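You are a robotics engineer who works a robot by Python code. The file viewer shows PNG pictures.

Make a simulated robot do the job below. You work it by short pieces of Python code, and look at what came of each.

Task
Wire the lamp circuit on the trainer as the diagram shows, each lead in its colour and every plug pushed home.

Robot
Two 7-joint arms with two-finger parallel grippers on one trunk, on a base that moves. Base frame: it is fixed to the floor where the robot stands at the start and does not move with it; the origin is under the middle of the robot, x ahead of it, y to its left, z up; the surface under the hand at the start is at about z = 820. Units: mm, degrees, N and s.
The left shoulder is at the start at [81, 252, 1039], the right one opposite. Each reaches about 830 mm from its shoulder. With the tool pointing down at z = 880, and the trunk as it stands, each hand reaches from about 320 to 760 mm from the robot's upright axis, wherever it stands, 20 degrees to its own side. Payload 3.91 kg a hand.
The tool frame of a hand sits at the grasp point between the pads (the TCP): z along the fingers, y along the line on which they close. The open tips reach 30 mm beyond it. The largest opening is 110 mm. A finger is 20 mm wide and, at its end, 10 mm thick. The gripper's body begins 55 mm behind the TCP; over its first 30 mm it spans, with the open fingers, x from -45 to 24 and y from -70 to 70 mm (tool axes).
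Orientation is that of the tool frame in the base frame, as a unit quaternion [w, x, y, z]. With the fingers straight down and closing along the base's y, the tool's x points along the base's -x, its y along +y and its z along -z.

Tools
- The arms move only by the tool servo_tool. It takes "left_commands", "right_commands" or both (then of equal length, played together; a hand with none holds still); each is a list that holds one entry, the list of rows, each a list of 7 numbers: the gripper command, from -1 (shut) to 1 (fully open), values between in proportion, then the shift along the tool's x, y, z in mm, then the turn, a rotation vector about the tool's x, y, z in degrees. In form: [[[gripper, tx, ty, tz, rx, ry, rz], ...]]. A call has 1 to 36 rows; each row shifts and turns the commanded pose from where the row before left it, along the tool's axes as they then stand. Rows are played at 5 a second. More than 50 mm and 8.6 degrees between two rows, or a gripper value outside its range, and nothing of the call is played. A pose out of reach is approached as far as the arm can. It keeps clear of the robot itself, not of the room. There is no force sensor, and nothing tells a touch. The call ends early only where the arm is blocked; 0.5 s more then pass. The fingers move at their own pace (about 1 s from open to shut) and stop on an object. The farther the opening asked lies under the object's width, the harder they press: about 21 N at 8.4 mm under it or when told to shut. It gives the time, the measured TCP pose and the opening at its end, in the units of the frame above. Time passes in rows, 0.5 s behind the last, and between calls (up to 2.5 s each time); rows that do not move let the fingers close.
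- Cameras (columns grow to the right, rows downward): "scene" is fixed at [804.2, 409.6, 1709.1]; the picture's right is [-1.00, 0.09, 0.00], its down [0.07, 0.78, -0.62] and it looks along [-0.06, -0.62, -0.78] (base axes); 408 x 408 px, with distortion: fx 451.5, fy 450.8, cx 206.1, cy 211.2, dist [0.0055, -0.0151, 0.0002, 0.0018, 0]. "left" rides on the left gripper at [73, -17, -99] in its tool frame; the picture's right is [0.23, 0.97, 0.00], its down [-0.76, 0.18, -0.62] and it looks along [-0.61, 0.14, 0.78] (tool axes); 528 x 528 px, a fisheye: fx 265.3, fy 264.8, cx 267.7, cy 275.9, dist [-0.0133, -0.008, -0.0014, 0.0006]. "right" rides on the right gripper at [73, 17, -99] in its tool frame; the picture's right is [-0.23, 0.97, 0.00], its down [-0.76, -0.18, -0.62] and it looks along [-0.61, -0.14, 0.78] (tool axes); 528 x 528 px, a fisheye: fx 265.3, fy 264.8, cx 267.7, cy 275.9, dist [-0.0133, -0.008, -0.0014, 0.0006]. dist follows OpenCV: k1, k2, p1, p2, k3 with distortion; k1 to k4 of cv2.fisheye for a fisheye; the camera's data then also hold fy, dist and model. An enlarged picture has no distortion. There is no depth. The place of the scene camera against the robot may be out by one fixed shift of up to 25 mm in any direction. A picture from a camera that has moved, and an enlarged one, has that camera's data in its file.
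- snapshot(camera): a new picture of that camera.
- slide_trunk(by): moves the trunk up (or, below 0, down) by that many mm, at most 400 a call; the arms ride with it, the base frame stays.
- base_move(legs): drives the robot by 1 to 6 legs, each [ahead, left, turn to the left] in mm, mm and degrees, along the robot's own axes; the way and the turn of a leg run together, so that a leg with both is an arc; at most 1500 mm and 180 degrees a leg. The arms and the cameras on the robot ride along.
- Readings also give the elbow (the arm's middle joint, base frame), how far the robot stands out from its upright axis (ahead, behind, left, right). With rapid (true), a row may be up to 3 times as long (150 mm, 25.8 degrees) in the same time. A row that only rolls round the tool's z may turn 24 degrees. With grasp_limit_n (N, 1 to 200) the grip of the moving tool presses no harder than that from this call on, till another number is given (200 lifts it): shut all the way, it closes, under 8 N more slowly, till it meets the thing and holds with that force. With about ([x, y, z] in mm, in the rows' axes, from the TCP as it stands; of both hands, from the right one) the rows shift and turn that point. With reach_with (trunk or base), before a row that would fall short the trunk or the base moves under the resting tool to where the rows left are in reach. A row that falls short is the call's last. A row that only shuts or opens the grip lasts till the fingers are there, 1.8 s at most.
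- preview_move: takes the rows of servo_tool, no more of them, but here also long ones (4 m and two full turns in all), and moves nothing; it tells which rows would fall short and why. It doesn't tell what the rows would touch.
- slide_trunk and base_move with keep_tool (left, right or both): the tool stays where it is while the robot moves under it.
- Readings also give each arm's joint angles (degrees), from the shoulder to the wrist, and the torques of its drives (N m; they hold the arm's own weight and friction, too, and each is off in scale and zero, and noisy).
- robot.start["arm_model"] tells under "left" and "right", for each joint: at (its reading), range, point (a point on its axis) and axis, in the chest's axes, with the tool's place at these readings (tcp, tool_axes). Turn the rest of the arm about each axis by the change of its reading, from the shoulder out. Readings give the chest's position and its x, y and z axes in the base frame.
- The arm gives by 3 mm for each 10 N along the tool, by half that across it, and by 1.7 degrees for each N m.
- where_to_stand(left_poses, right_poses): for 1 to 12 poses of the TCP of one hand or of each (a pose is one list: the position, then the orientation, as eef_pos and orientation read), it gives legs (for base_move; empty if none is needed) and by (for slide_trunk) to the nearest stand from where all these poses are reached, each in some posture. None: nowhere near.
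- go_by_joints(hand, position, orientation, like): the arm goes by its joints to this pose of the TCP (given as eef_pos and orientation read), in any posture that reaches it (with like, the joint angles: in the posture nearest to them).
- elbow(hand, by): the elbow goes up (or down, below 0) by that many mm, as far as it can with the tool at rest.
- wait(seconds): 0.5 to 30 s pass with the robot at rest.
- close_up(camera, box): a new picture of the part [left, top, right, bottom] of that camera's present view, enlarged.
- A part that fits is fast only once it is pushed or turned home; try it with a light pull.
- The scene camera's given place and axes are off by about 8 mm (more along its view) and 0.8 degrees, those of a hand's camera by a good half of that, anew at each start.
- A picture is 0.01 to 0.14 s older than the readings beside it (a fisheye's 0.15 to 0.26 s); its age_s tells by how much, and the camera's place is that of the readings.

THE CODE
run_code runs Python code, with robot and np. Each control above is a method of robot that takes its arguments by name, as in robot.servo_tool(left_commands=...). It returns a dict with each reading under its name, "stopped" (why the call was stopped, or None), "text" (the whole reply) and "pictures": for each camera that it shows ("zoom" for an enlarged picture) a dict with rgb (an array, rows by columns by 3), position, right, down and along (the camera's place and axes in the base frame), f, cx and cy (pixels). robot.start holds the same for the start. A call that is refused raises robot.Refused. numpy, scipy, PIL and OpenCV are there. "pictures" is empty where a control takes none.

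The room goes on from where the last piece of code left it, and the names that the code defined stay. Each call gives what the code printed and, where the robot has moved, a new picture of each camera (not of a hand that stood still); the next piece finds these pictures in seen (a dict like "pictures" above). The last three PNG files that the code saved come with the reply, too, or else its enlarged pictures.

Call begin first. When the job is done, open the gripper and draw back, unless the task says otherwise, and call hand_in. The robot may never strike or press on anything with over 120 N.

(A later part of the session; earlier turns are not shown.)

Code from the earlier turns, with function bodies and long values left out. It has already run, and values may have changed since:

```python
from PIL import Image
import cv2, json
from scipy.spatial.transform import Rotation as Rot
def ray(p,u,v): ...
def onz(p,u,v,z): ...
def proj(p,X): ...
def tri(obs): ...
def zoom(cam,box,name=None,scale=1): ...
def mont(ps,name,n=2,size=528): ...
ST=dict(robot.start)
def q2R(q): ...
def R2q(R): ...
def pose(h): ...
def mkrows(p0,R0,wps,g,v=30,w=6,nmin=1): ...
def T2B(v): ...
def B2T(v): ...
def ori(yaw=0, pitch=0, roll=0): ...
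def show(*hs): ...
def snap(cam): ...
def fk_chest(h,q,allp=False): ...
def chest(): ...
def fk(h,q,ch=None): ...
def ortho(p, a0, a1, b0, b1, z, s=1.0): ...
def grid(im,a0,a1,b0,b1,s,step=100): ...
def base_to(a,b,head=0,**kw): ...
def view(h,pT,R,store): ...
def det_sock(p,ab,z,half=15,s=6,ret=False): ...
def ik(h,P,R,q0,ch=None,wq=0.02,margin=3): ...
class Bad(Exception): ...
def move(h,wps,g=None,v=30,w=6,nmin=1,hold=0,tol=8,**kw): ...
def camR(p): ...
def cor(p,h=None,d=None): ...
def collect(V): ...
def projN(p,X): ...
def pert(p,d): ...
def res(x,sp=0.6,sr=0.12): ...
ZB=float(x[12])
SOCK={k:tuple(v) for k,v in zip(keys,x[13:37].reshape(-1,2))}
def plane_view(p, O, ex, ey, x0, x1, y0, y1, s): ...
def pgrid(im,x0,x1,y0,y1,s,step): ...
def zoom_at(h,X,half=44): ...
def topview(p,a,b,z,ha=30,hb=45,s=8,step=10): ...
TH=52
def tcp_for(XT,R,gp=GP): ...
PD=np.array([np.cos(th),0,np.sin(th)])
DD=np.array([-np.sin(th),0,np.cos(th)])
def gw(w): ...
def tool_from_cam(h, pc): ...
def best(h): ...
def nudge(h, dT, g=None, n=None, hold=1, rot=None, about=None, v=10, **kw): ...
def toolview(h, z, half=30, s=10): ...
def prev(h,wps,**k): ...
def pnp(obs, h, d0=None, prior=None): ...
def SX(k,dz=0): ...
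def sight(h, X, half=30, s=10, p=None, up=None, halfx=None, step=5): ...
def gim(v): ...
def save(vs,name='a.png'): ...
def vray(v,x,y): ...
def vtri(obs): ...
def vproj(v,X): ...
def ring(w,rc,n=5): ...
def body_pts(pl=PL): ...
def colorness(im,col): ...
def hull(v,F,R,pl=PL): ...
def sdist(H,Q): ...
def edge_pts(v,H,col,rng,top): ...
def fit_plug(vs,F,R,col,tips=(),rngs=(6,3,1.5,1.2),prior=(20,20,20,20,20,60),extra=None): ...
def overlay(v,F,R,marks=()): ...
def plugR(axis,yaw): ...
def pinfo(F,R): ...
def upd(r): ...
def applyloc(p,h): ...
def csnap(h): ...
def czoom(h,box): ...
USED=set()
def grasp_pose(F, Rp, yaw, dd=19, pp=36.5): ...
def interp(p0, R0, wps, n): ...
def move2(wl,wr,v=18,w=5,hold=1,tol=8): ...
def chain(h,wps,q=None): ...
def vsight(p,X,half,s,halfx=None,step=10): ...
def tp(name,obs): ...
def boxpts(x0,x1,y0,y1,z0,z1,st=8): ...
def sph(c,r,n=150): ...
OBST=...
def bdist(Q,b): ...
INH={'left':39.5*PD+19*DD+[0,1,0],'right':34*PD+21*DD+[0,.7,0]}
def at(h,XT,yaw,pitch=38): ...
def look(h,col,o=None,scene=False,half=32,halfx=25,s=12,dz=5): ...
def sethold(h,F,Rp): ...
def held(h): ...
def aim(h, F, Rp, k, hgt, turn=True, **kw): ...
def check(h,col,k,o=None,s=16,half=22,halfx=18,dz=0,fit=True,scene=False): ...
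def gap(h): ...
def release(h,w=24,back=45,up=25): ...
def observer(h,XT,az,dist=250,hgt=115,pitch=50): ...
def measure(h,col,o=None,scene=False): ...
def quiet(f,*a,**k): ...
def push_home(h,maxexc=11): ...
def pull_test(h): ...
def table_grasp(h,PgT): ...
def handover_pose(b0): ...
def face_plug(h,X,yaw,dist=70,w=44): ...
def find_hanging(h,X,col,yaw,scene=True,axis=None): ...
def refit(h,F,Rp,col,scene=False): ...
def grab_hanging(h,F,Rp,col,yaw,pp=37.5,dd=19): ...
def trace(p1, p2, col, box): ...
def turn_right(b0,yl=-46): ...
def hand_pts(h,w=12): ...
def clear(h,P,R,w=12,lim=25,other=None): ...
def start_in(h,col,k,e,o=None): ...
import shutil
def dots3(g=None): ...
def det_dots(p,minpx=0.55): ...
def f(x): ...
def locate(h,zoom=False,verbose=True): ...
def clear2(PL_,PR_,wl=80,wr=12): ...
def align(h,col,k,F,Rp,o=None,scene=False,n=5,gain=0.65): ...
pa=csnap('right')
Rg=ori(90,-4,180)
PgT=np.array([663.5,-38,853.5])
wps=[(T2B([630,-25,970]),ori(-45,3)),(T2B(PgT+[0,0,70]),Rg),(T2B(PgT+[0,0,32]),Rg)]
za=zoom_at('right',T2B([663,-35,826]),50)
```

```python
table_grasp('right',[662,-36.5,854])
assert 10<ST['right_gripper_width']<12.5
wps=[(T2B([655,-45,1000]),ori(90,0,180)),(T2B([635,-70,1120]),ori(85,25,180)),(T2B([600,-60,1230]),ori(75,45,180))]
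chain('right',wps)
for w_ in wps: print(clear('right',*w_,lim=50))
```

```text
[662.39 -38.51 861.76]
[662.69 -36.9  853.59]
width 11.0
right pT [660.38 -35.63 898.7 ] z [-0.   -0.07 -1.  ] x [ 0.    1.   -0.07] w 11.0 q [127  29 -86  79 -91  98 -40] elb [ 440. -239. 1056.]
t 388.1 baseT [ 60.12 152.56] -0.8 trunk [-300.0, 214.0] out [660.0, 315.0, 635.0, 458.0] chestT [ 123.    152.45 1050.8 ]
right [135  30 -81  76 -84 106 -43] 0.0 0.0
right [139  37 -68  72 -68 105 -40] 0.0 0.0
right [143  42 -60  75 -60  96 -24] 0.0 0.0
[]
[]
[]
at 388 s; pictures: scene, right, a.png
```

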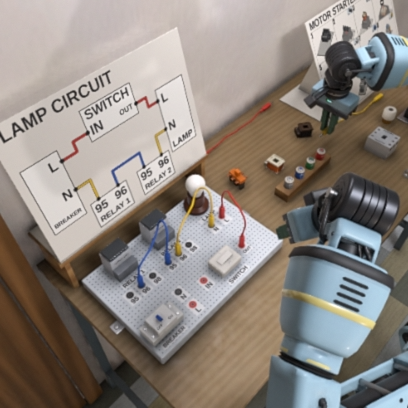

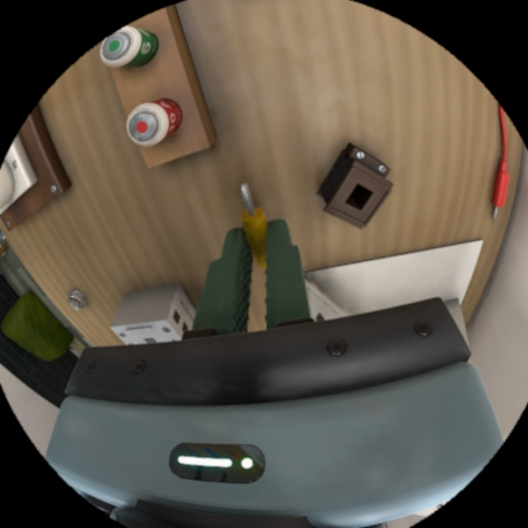

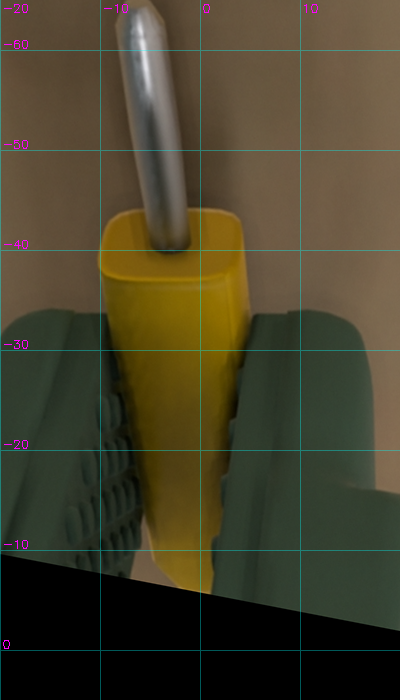

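```python
wps=[(T2B([655,-45,1000]),ori(90,0,180)),(T2B([648,-65,1120]),ori(88,25,180)),(T2B([640,-60,1235]),ori(80,50,180))]
move('right',wps,v=14,w=4,hold=4);show('right')
zoom('scene',[300,20,408,180],'a.png',1.5)
```

```text
right pT [ 641.8   -60.75 1234.9 ] z [ 0.13  0.76 -0.64] x [0.11 0.63 0.77] w 11.0 q [144  36 -63  60 -56  96 -37] elb [ 395. -278. 1154.]
t 394.2 baseT [ 60.12 152.56] -0.8 trunk [-300.0, 214.0] out [635.0, 316.0, 635.0, 501.0] chestT [ 122.81  153.43 1049.3 ]
at 394 s; pictures: scene, right, a.png
```

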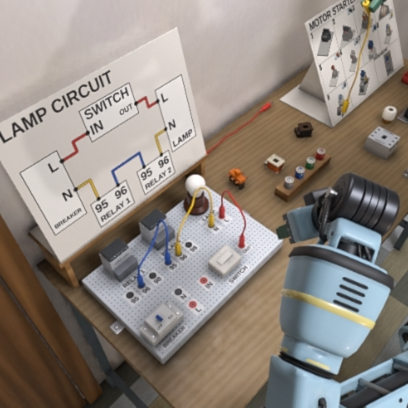

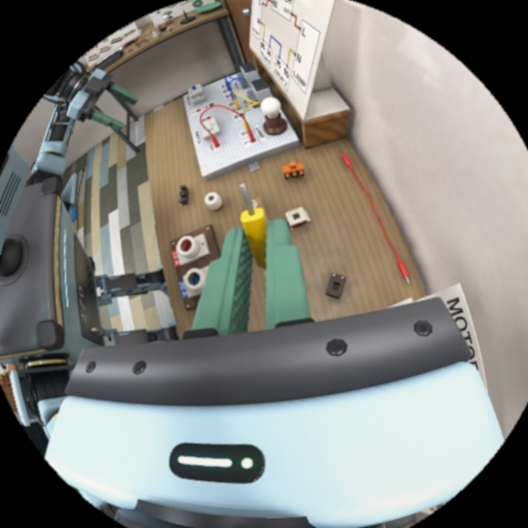

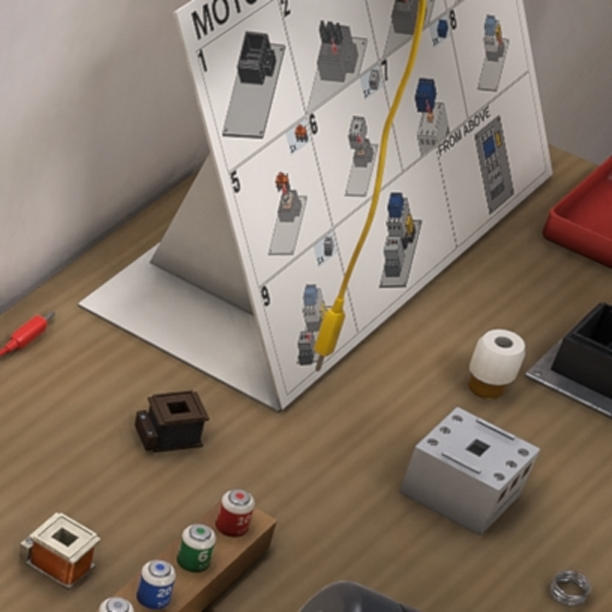

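```python
move('right',(T2B([490,10,1245]),ori(80,55,180)),v=14,w=4,hold=1)
base_to(20,540);show()
def lay(aT,bT,b_end):
    wps=[(T2B([aT,bT,1190]),ori(88,45,180))]
    move('right',wps,v=14,w=4,hold=8)
    wps=[(T2B([aT,bT+15,1140]),ori(90,40,180)),(T2B([aT,bT+110,1090]),ori(90,25,180)),(T2B([aT,bT+205,1005]),ori(90,10,180)),(T2B([aT,b_end-15,920]),ori(90,-4,180)),(T2B([aT,b_end,880]),ori(90,-4,180))]
    chain('right',wps);move('right',wps,v=14,w=4,hold=2);show('right')
lay(435,390,665)
```

```text
left pT [ 399.79  801.04 1081.5 ] z [ 0.44 -0.24 -0.86] x [-0.75  0.43 -0.5 ] w 64.4 q [144  74 -64 133 109 -93  36] elb [ 210. 1093. 1091.]
right pT [ 446.67  386.09 1244.7 ] z [ 0.15  0.8  -0.58] x [0.1  0.57 0.82] w 11.0 q [146  49 -59 100 -49  78 -10] elb [ 308.   41. 1140.]
t 401.3 baseT [ 19.03 528.66] -0.7 trunk [-299.0, 216.0] out [484.0, 316.0, 634.0, 565.0] chestT [  78.22  528.64 1048.9 ]
right [139  47 -64 109 -52  83 -17] 0.0 0.0
right [144  29 -74 106 -62  84  -6] 0.0 0.0
right [144   8 -85  96 -69  85   0] 0.0 0.0
right [140  -9 -95  83 -73  89   0] 0.0 0.0
right [137 -12 -98  80 -76  86   0] 0.0 0.0
right pT [434.31 665.27 881.8 ] z [ 0.   -0.07 -1.  ] x [ 0.01  1.   -0.07] w 11.0 q [135 -12 -95  81 -78  89   1] elb [ 408.  372. 1095.]
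t 411.4 baseT [ 19.01 528.94] -0.7 trunk [-299.0, 216.0] out [480.0, 317.0, 634.0, 317.0] chestT [  79.43  528.64 1044.5 ]
at 411 s; pictures: scene, right, left
```

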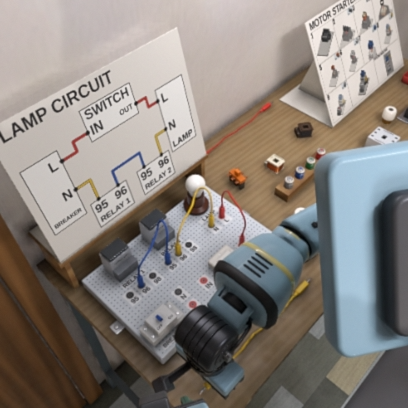

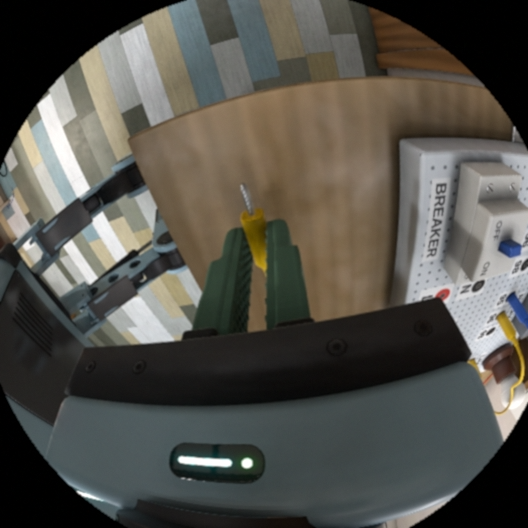

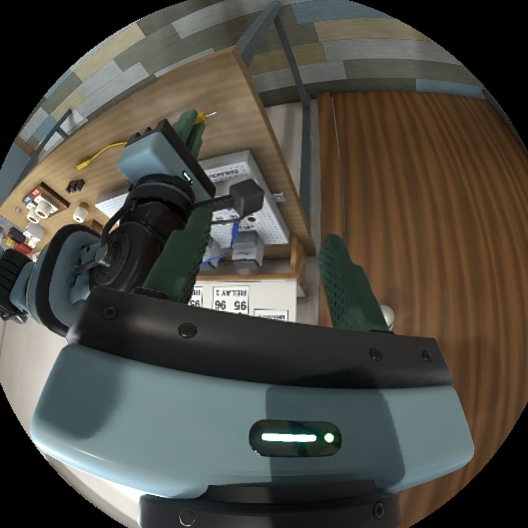

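```python
P,R=best('right');nudge('right',[0,0,854.3-P[2]],v=7,hold=2);print(B2T(best('right')[0]))
nudge('right',[0,0,0],g=gw(27),hold=4);nudge('right',[0,0,50],v=12)
Rg=ori(90,TH,180);Pg=T2B([435,678,826])-Rg@(36.5*PD+22*DD)
move('right',[(Pg+[0,0,55],Rg),(Pg+[0,0,38],Rg)],v=12,w=5,hold=2);show('right')
za=zoom_at('right',T2B([435,670,826]),50)
Image.fromarray(topview(za,435,670,826)).save('a.png');print(B2T(best('right')[0]),B2T(tool_from_cam('right',csnap('right'))[0]))
```

```text
[434.45 664.03 854.97]
right pT [435.28 642.59 885.5 ] z [-0.    0.79 -0.61] x [-0.    0.61  0.79] w 27.0 q [ 109   20  -82  112 -101   46   -1] elb [407. 188. 961.]
t 419.1 baseT [ 18.95 528.86] -0.7 trunk [-300.0, 214.0] out [479.0, 315.0, 635.0, 398.0] chestT [  77.53  529.67 1052.3 ]
[435.31 642.54 885.23] [435.34 642.49 885.01]
at 419 s; pictures: scene, right, a.png
```

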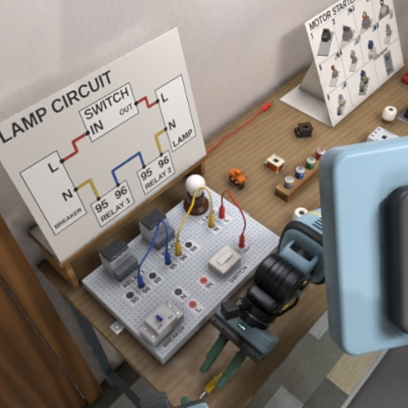

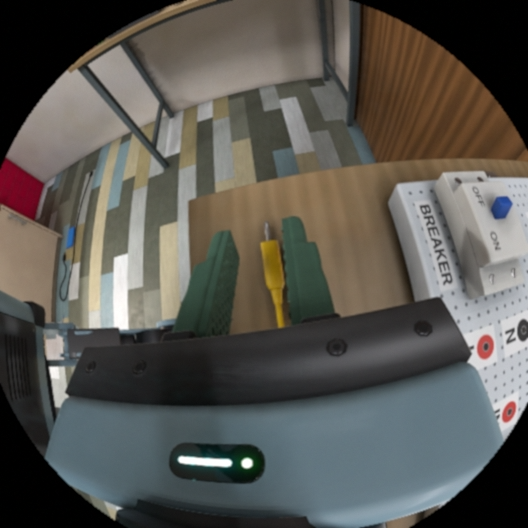

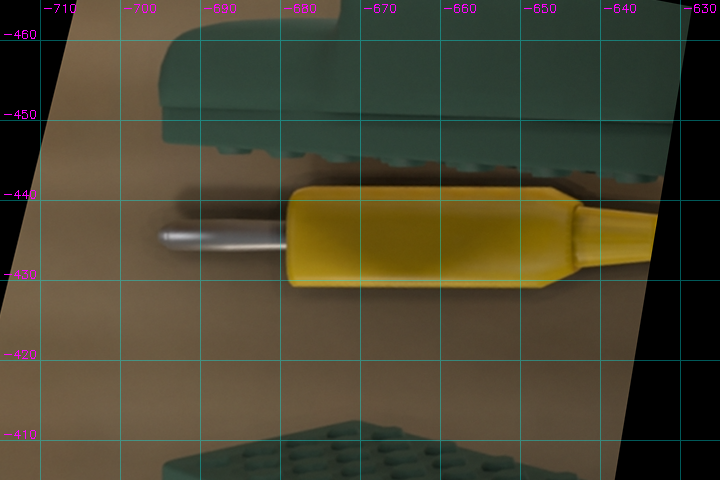

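```python
table_grasp('right',[435.5,640,848.8])
assert 10<ST['right_gripper_width']<12.5
shutil.copy('a.png','b.png')
wps=[(T2B([435,605,980]),ori(88,55,180)),(T2B([440,530,1080]),ori(80,65,180)),(T2B([455,500,1150]),ori(70,75,180)),(T2B([480,530,1235]),ori(55,85,180))]
move('right',wps,v=18,w=4,hold=2)
b0=570;base_to(30,b0)
Hr,Hl=handover_pose(b0)
move('right',Hr,v=15,hold=1)
X=Hr[0]+T2B([-17,-27,-273])
move('left',Hl,g=gw(44),v=20,hold=1)
face_plug('left',X,-43);upd(robot.wait(seconds=5))
F,Rp=find_hanging('left',X,'yellow',-40)
```

```text
[436.24 640.61 858.35]
[434.07 638.81 849.39]
width 10.9
right pT [433.95 639.62 895.  ] z [-0.    0.79 -0.61] x [-0.    0.61  0.79] w 10.9 q [ 110   21  -81  113 -100   47    0] elb [405. 185. 968.]
t 424.1 baseT [ 19.01 528.94] -0.7 trunk [-300.0, 214.0] out [479.0, 316.0, 635.0, 402.0] chestT [  78.43  528.72 1049.7 ]
left pT [423.58 637.52 993.1 ] z [ 0.45 -0.42 -0.79] x [-0.58  0.54 -0.62] w 43.7 q [131  42 -74 141  77 -79  60] elb [ 372. 1021. 1084.]
t 436.6 baseT [ 23.98 570.62] -0.5 trunk [-302.0, 212.0] out [507.0, 315.0, 522.0, 463.0] chestT [  89.72  570.1  1052.8 ]
locate left sockets 6 dots 193 d [ 0.5   0.01 -0.31 -0.03  0.14 -0.19] med 0.09
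not found in scene
Traceback (most recent call last):
  File "code92", line 13, in <module>
    F,Rp=find_hanging('left',X,'yellow',-40)
    ^^^^
TypeError: cannot unpack non-iterable NoneType object
at 442 s; pictures: scene, right, left, b.png, a.png
```

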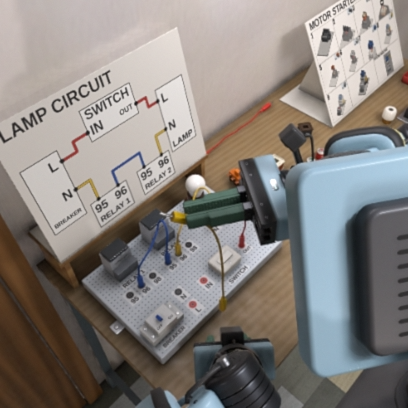

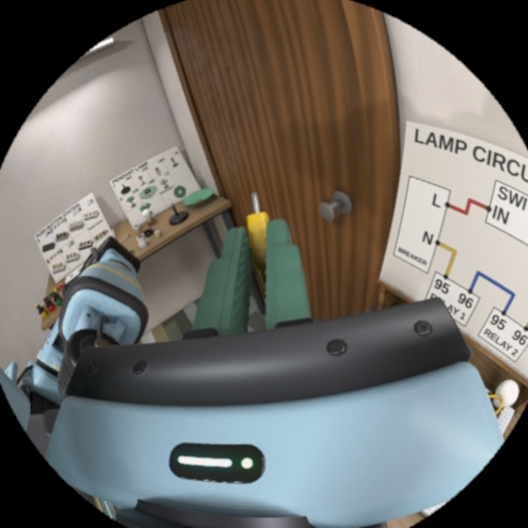

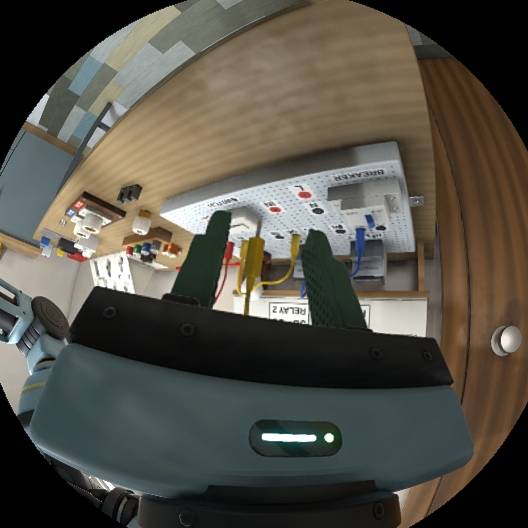

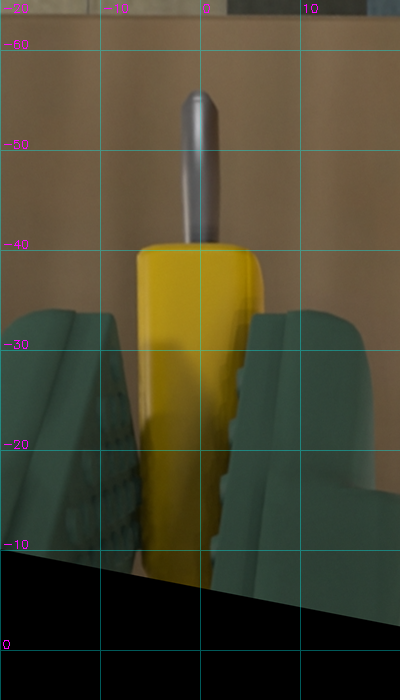

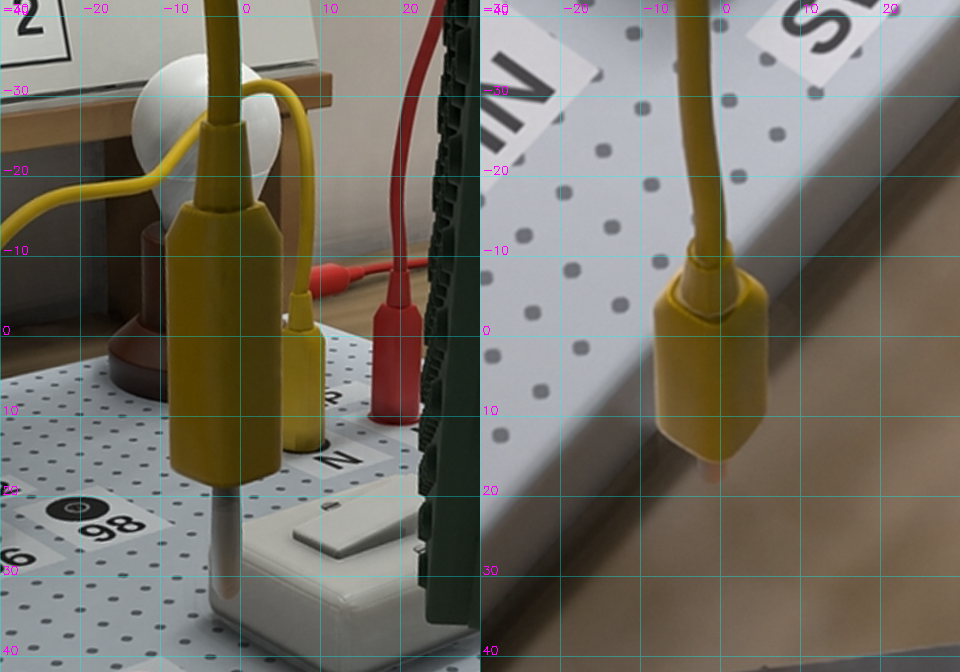

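```python
def colorness(im,col):
    f=cv2.GaussianBlur(im.astype(np.float32),(0,0),1.0);r,g,b=f[...,0],f[...,1],f[...,2];S=r+g+b+15
    if col=='blue': return (b-np.maximum(r,g))/S/0.10
    if col=='red': return (r-np.maximum(g,b))/S/0.20
    if col=='yellow': return (np.minimum(r,g)-b)/S/0.145
F,Rp=find_hanging('left',X,'yellow',-25)
```

```text
locate left sockets 6 dots 194 d [ 0.51  0.02 -0.3  -0.03  0.15 -0.19] med 0.08
centre [486.2  578.8  961.97] [0.27 0.27]
score 91 [88, 58]
face [487.56 578.58 945.61] tip [487.94 578.13 927.62] lean(a,b) deg [-1.22  1.42] flat yaw 8.1
at 442 s; pictures: a.png
```

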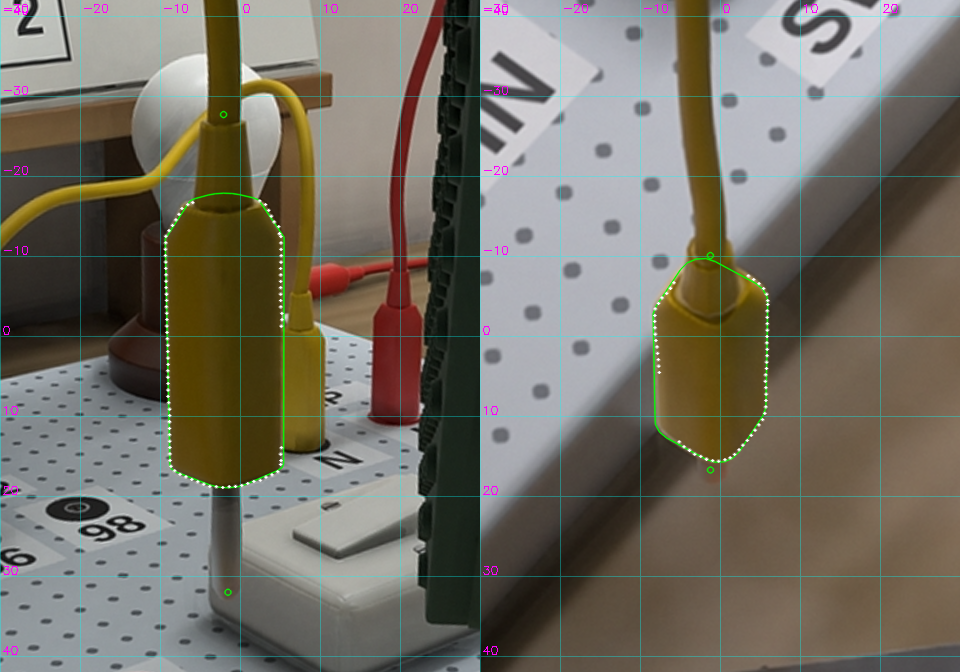

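```python
P,R=pose('right');Q=Rot.from_euler('z',30,degrees=True).as_matrix();C=F.copy();C[2]=P[2]
T1=(C+Q@(P-C),Q@R);chain('right',[T1]);print(clear2(pose('left'),T1,44))
move('right',T1,w=2,hold=1)
X=F+[0,0,16]
face_plug('left',X,-52);upd(robot.wait(seconds=4))
F,Rp=find_hanging('left',X,'yellow',-52)
```

```text
right [115  19 -38 106 -84  54  -1] 0.0 0.0
102
left pT [432.56 649.88 986.  ] z [ 0.38 -0.49 -0.79] x [-0.49  0.62 -0.62] w 43.7 q [128  47 -73 139  82 -72  44] elb [ 357. 1044. 1071.]
t 446.3 baseT [ 23.98 570.62] -0.5 trunk [-302.0, 212.0] out [516.0, 315.0, 545.0, 455.0] chestT [  88.3   571.51 1052.6 ]
locate left sockets 7 dots 286 d [ 0.9  -0.72  0.78  0.03  0.11 -0.16] med 0.11
centre [486.23 583.11 963.71] [0.75 0.75]
score 65 [74, 46]
face [488.13 580.34 946.61] tip [488.63 579.67 928.62] lean(a,b) deg [-1.59  2.14] flat yaw 7.4
at 450 s; pictures: scene, right, left, a.png
```

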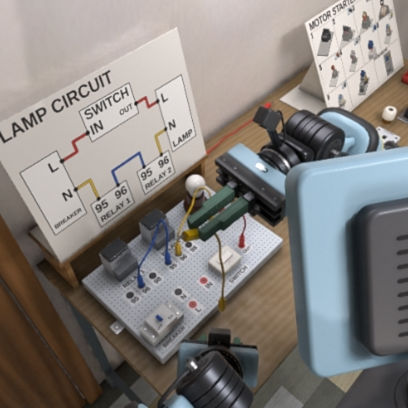

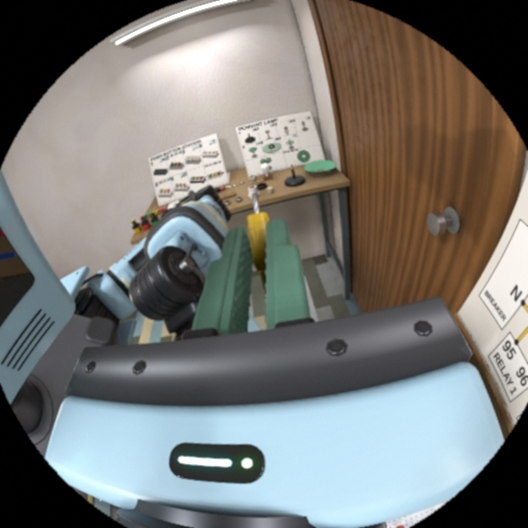

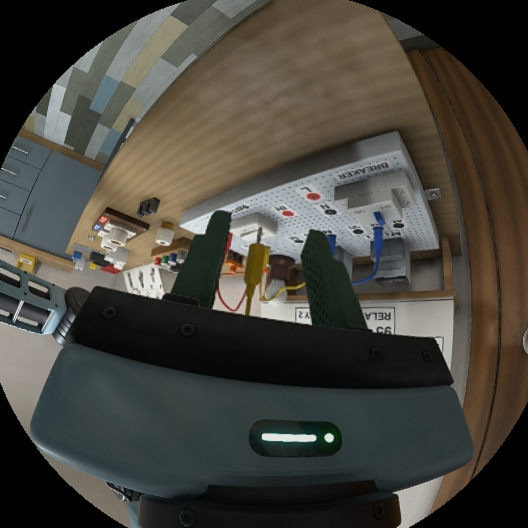

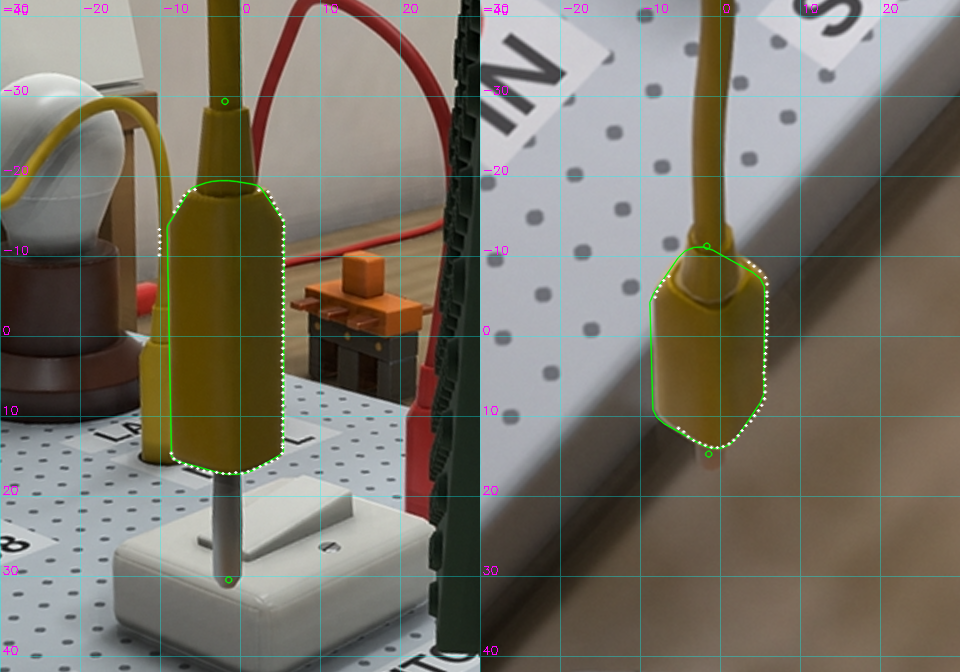

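```python
move('right',Hr,w=2,hold=1)
face_plug('left',X,-80);upd(robot.wait(seconds=4))
F,Rp=find_hanging('left',X,'yellow',-82)
```

```text
left pT [474.7  664.56 987.9 ] z [ 0.11 -0.61 -0.79] x [-0.14  0.78 -0.62] w 43.7 q [122  49 -68 122 103 -70  -5] elb [ 350. 1053. 1041.]
t 455.7 baseT [ 23.98 570.62] -0.5 trunk [-298.0, 217.0] out [510.0, 316.0, 558.0, 464.0] chestT [  88.77  570.55 1047.1 ]
locate left sockets 8 dots 291 d [-0.69 -0.49 -0.59  0.01  0.15 -0.18] med 0.14
centre [489.33 583.79 963.09] [1.1 1.1]
score 102 [105, 45]
face [490.63 582.19 945.82] tip [490.56 582.22 927.82] lean(a,b) deg [ 0.22 -0.07] flat yaw 8.5
at 460 s; pictures: scene, right, left, a.png
```

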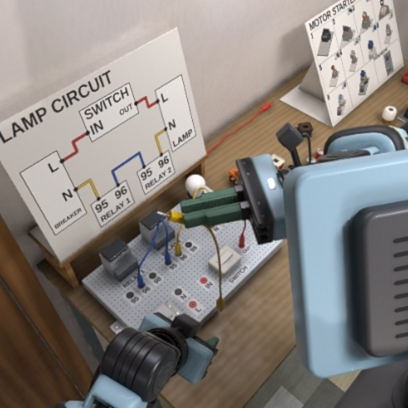

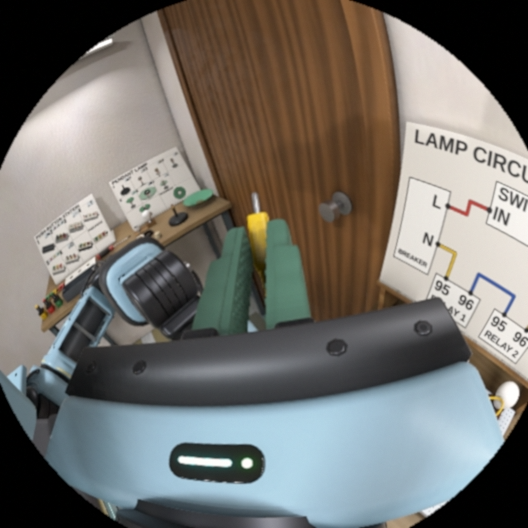

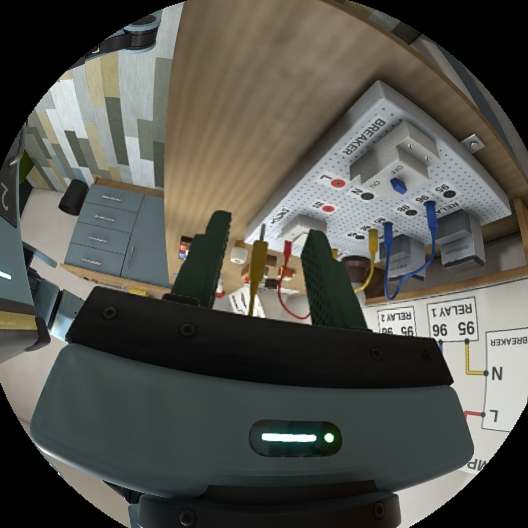

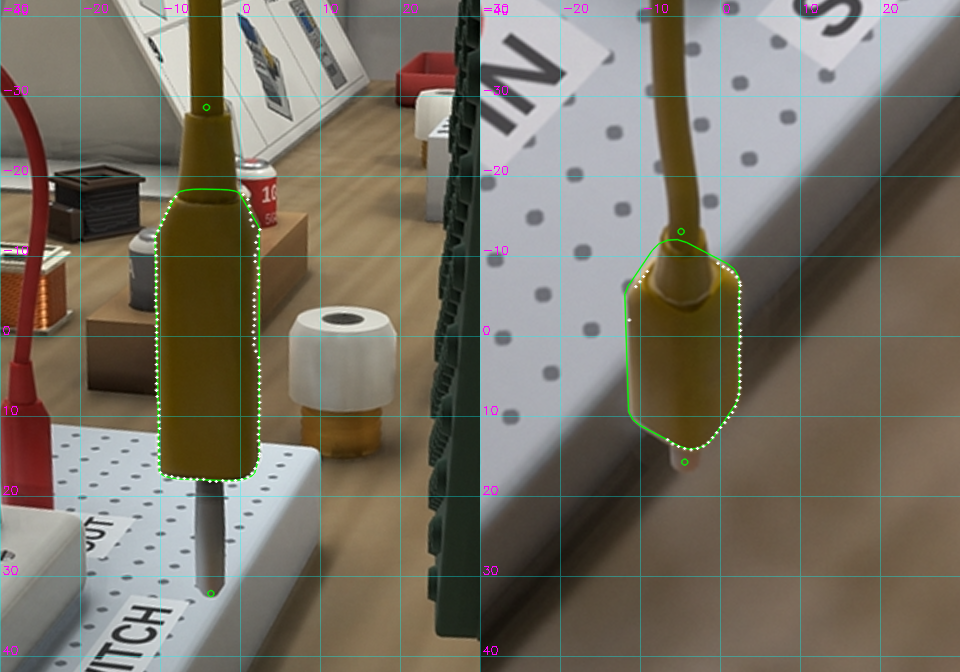

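```python
grab_hanging('left',F,Rp,'yellow',-82)
assert 10<ST['left_gripper_width']<12.8
turn_right(b0,-50)
zoom('scene',[150,170,310,330],'b.png',1.5)
INH['right']=36.5*PD+21*DD;INH['left']=37*PD+17.5*DD+[0,.8,0]
OBST.update(redarch=(585,685,360,402,884,1010),backarch=(674,725,395,622,884,1000))
for yl in (-10,-25,-40,-55):
    A=at('left',[*SOCK['R1_95'],ZB],yl);B=at('right',[615,535,ZB+85],40);print(yl,clear('left',*A,w=19,other=B,lim=30),clear('right',*B));chain('left',[A])
chain('right',[B])
```

```text
fit: pts [104] med [0.06]
face [490.44 583.55 946.49] tip [490.33 583.56 928.49] lean(a,b) deg [ 0.36 -0.03] flat yaw 9.1
in tool p,d,y 39.1 46.5 2.4
fit: pts [100] med [0.05]
face [490.63 583.91 946.71] tip [490.68 583.96 928.71] lean(a,b) deg [-0.18 -0.17] flat yaw 9.5
in tool p,d,y 36.0 18.0 0.7
fit: pts [100] med [0.06]
face [490.54 583.61 946.59] tip [490.54 583.64 928.59] lean(a,b) deg [-0.02 -0.1 ] flat yaw 9.2
in tool p,d,y 37.1 18.7 1.4
width 11.0
left pT [487.61 603.42 984.  ] z [ 0.09 -0.61 -0.79] x [-0.11  0.78 -0.62] w 11.0 q [124  38 -73 116  99 -68  -2] elb [ 390. 1002. 1049.]
t 466.1 baseT [ 23.98 570.62] -0.5 trunk [-300.0, 214.0] out [515.0, 316.0, 506.0, 464.0] chestT [  88.54  570.89 1049.4 ]
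left pT [533.86 628.92 978.7 ] z [ 0.39 -0.47 -0.79] x [-0.51  0.6  -0.61] w 11.0 q [127  39 -78 119  80 -69  33] elb [ 385. 1009. 1069.]
right pT [ 511.3   540.51 1070.3 ] z [ 0.4   0.47 -0.79] x [-0.51 -0.6  -0.61] w 10.9 q [ 134   32  -70  114  -92   79 -144] elb [ 393.  168. 1107.]
t 474.5 baseT [ 23.98 570.62] -0.5 trunk [-300.0, 214.0] out [541.0, 315.0, 509.0, 473.0] chestT [  88.7   571.96 1052.5 ]
-10 ['fing-board 6', 'fing-rel1 29', 'fing-backarch 8', 'fing-plug_R1_96 3', 'fing-tail_R1_96 7', 'body-breaker 29', 'body-lever 26', 'body-backarch 20', 'cam-breaker 27', 'cam-lever 29', 'other hand 31'] ['body-redarch 22']
left [120  28 -86  99  53 -75  64] 0.0 0.0
-25 ['fing-board 6', 'fing-rel1 27', 'fing-backarch 12', 'fing-plug_R1_96 3', 'fing-tail_R1_96 10', 'body-breaker 29', 'body-lever 21', 'body-backarch 27', 'cam-breaker 24', 'other hand 51'] ['body-redarch 22']
left [119  33 -85  99  60 -65  46] 0.0 0.0
-40 ['fing-board 6', 'fing-rel1 22', 'fing-backarch 15', 'fing-plug_R1_96 3', 'fing-tail_R1_96 14', 'body-breaker 29', 'body-lever 17', 'other hand 64'] ['body-redarch 22']
left [119  35 -84  95  72 -58  24] 0.0 0.0
-55 ['fing-board 6', 'fing-rel1 19', 'fing-backarch 18', 'fing-plug_R1_96 7', 'fing-tail_R1_96 18', 'body-breaker 29', 'body-lever 18', 'other hand 82'] ['body-redarch 22']
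left [116  35 -80  90  85 -58  -2] 0.0 0.0
right [ 125   32  -78  106 -107   71 -144] 0.0 0.0
at 475 s; pictures: scene, right, left, a.png, b.png
```

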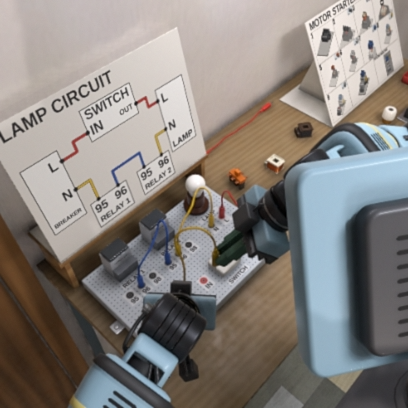

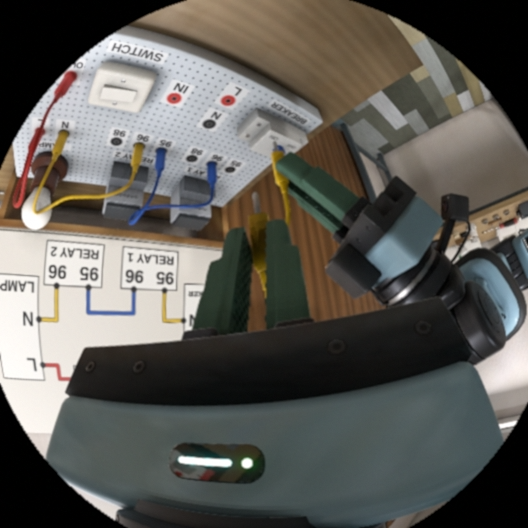

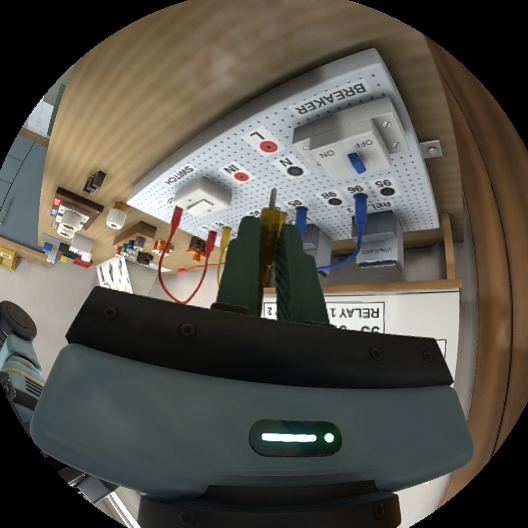

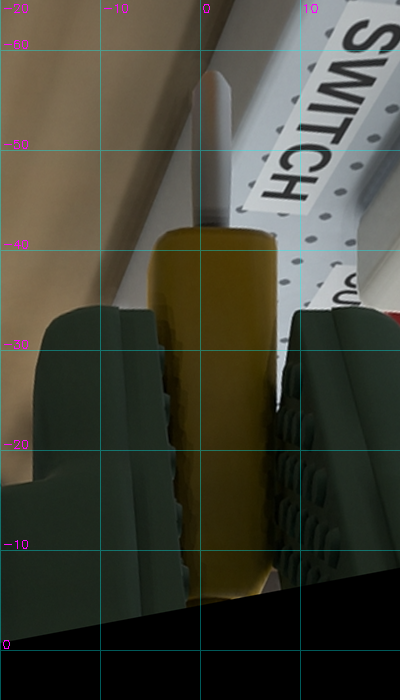

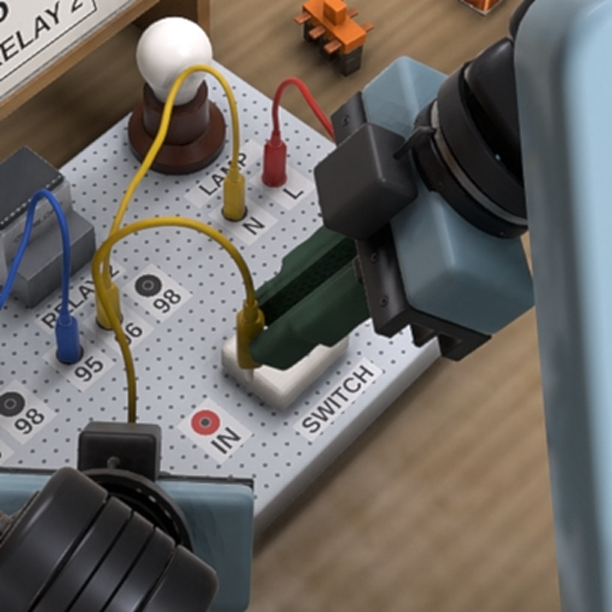

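```python
A1=at('left',[630,640,ZB+95],-50);B1=at('right',[575,535,ZB+150],35)
A2=at('left',[*SOCK['R1_95'],ZB+50],-50);B2=at('right',[612,535,ZB+85],24)
print(clear('left',*A1,other=B1),clear('left',*A2,other=B2),clear('right',*B2),clear2(at('left',[*SOCK['R1_95'],ZB],-50),B2,20))
move2([A1,A2],[B1,B2],v=14,w=4,hold=2);show()
F,Rp,vs=measure('left','yellow')
```

```text
['other hand 67'] ['fing-rel1 22', 'fing-backarch 12', 'fing-tail_R1_96 10', 'other hand 67'] [] 75
left pT [666.31 663.2  937.4 ] z [ 0.39 -0.47 -0.79] x [-0.51  0.6  -0.61] w 11.0 q [122  35 -79  91  84 -62   7] elb [ 400.  986. 1036.]
right pT [592.41 526.28 969.7 ] z [ 0.56  0.26 -0.79] x [-0.72 -0.32 -0.62] w 10.9 q [ 128   28  -81  109 -114   77 -122] elb [ 408.  183. 1068.]
t 477.7 baseT [ 23.91 570.55] -0.5 trunk [-300.0, 214.0] out [673.0, 315.0, 492.0, 448.0] chestT [  90.18  570.76 1052.2 ]
locate left sockets 5 dots 548 d [ 0.72 -1.02  0.3  -0.03  0.21 -0.21] med 0.35
locate right sockets 10 dots 642 d [ 1.64 -2.01  0.46 -0.12  0.12  0.18] med 0.41
fit: pts [40, 63] med [0.07, 0.03]
face [679.91 646.97 900.02] tip [679.85 646.92 882.02] lean(a,b) deg [0.21 0.16] flat yaw 38.2
in hand p,d,y 37.37723962313831 19.18382264767305 0.5925746352334208 axis d,y deg 0.061477345094021335 -0.01348021498318393
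at 478 s; pictures: scene, right, left, a.png
```

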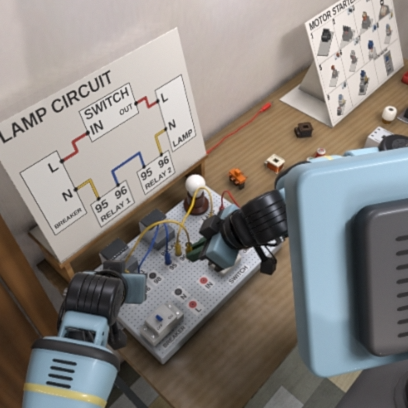

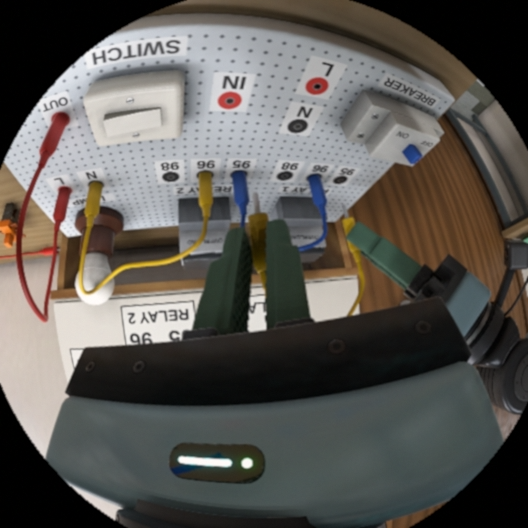

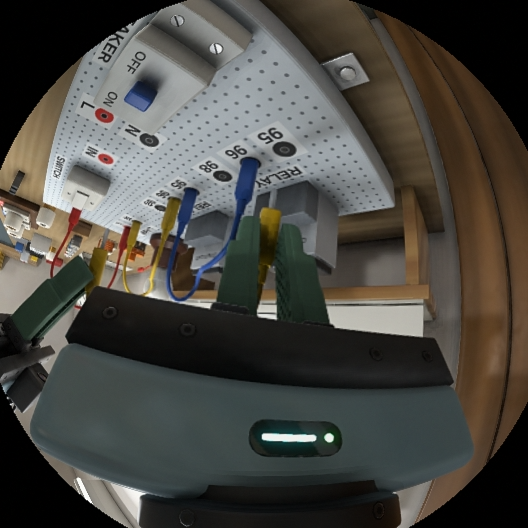

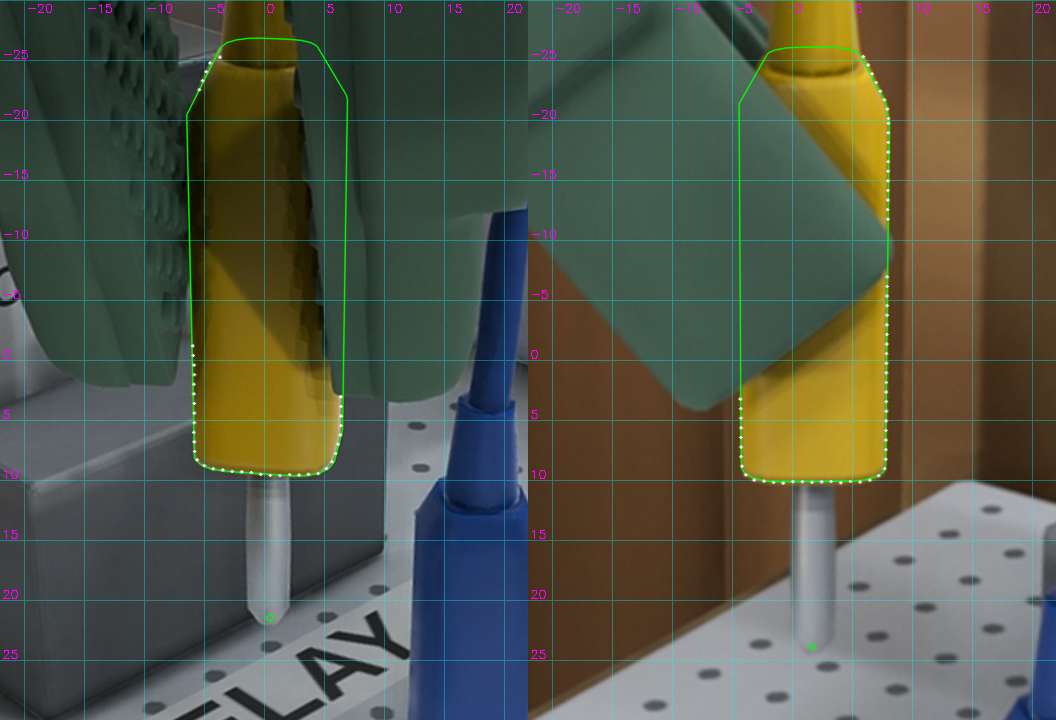

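```python
nudge('left',[-1.3,4.8,0],hold=2);locate('left',True,False);F,Rp=held('left');pinfo(F,Rp)
F,Rp,vs,e=align('left','yellow','R1_95',F,Rp)
```

```text
face [678.93 651.88 898.82] tip [678.87 651.84 880.82] lean(a,b) deg [0.2  0.14] flat yaw 38.2
aim [ -0.36  -0.14 -23.91] [ 0.14 -0.2   0.  ]
0 two views [1.29 0.52 6.66] own [0.56 0.12 6.66] lean [-0.01 -0.12] [-1.83 -0.78] [36, 42]
1 two views [-0.26 -0.91  2.73] own [-0.5  -0.77  2.67] lean [ 0.   -0.16] [-0.49  0.56] [35, 43]
2 two views [0.91 0.04 2.53] own [0.53 0.09 2.55] lean [ 0.01 -0.13] [-0.89  0.33] [35, 42]
3 two views [0.94 0.12 2.47] own [0.48 0.1  2.52] lean [-0.01 -0.14] [-1.06  0.09] [36, 42]
4 two views [-0.08  0.86  2.46] own [-0.21  0.77  2.47] lean [ 0.   -0.14] [-0.42  0.12] [35, 43]
at 483 s; pictures: scene, left, a.png
```

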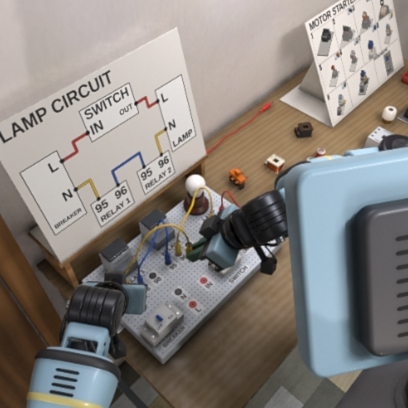

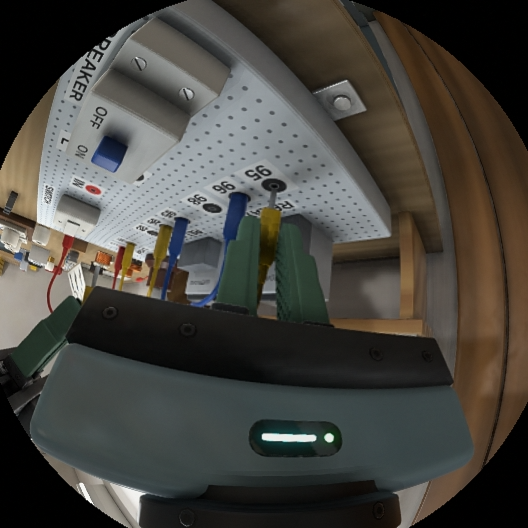

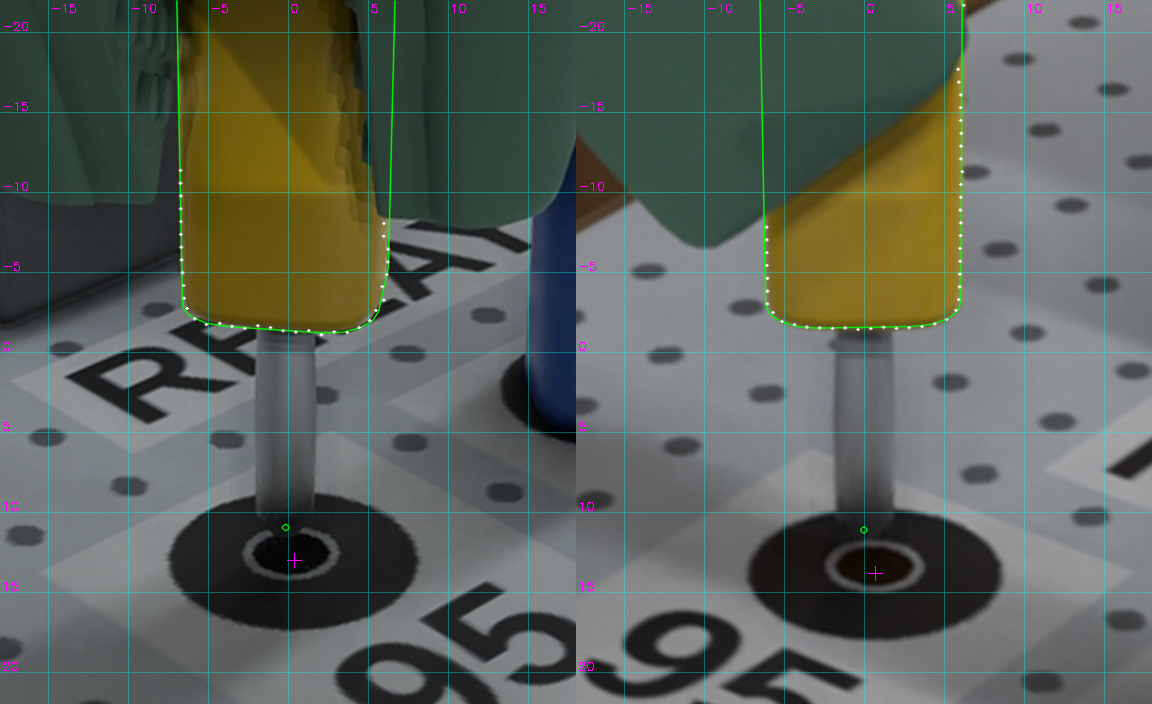

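```python
if start_in('left','yellow','R1_95',np.array([-0.15,0.7,2.5])):
    shutil.copy('a.png','b.png');push_home('left');F,Rp,vs=check('left','yellow','R1_95',fit=False)
```

```text
tip - socket [ 0.57  0.37 -5.12] gap 13.31
down 9.3 gap 5.89 give 1.9 dT1 -2.1 w 11.0
down 16.3 gap 1.54 give 4.5 dT1 -4.9 w 11.0
down 18.8 gap 0.43 give 5.9 dT1 -5.7 w 11.0
down 19.8 gap 0.41 dT1 -6.3
locate left sockets 1 dots 174 d [ 0.89 -1.43  0.59  0.06  0.06 -0.18] med 0.62
locate right sockets 8 dots 614 d [ 1.26 -1.39 -0.16 -0.1   0.14  0.06] med 0.39
by own camera: face [678.14 651.85 850.81] tip [678.4  651.77 832.82] lean(a,b) deg [-0.83  0.25] flat yaw 38.0
tip - socket [ -0.11   0.07 -18.09]  face over board 0.41
at 489 s; pictures: scene, left, b.png, a.png
```

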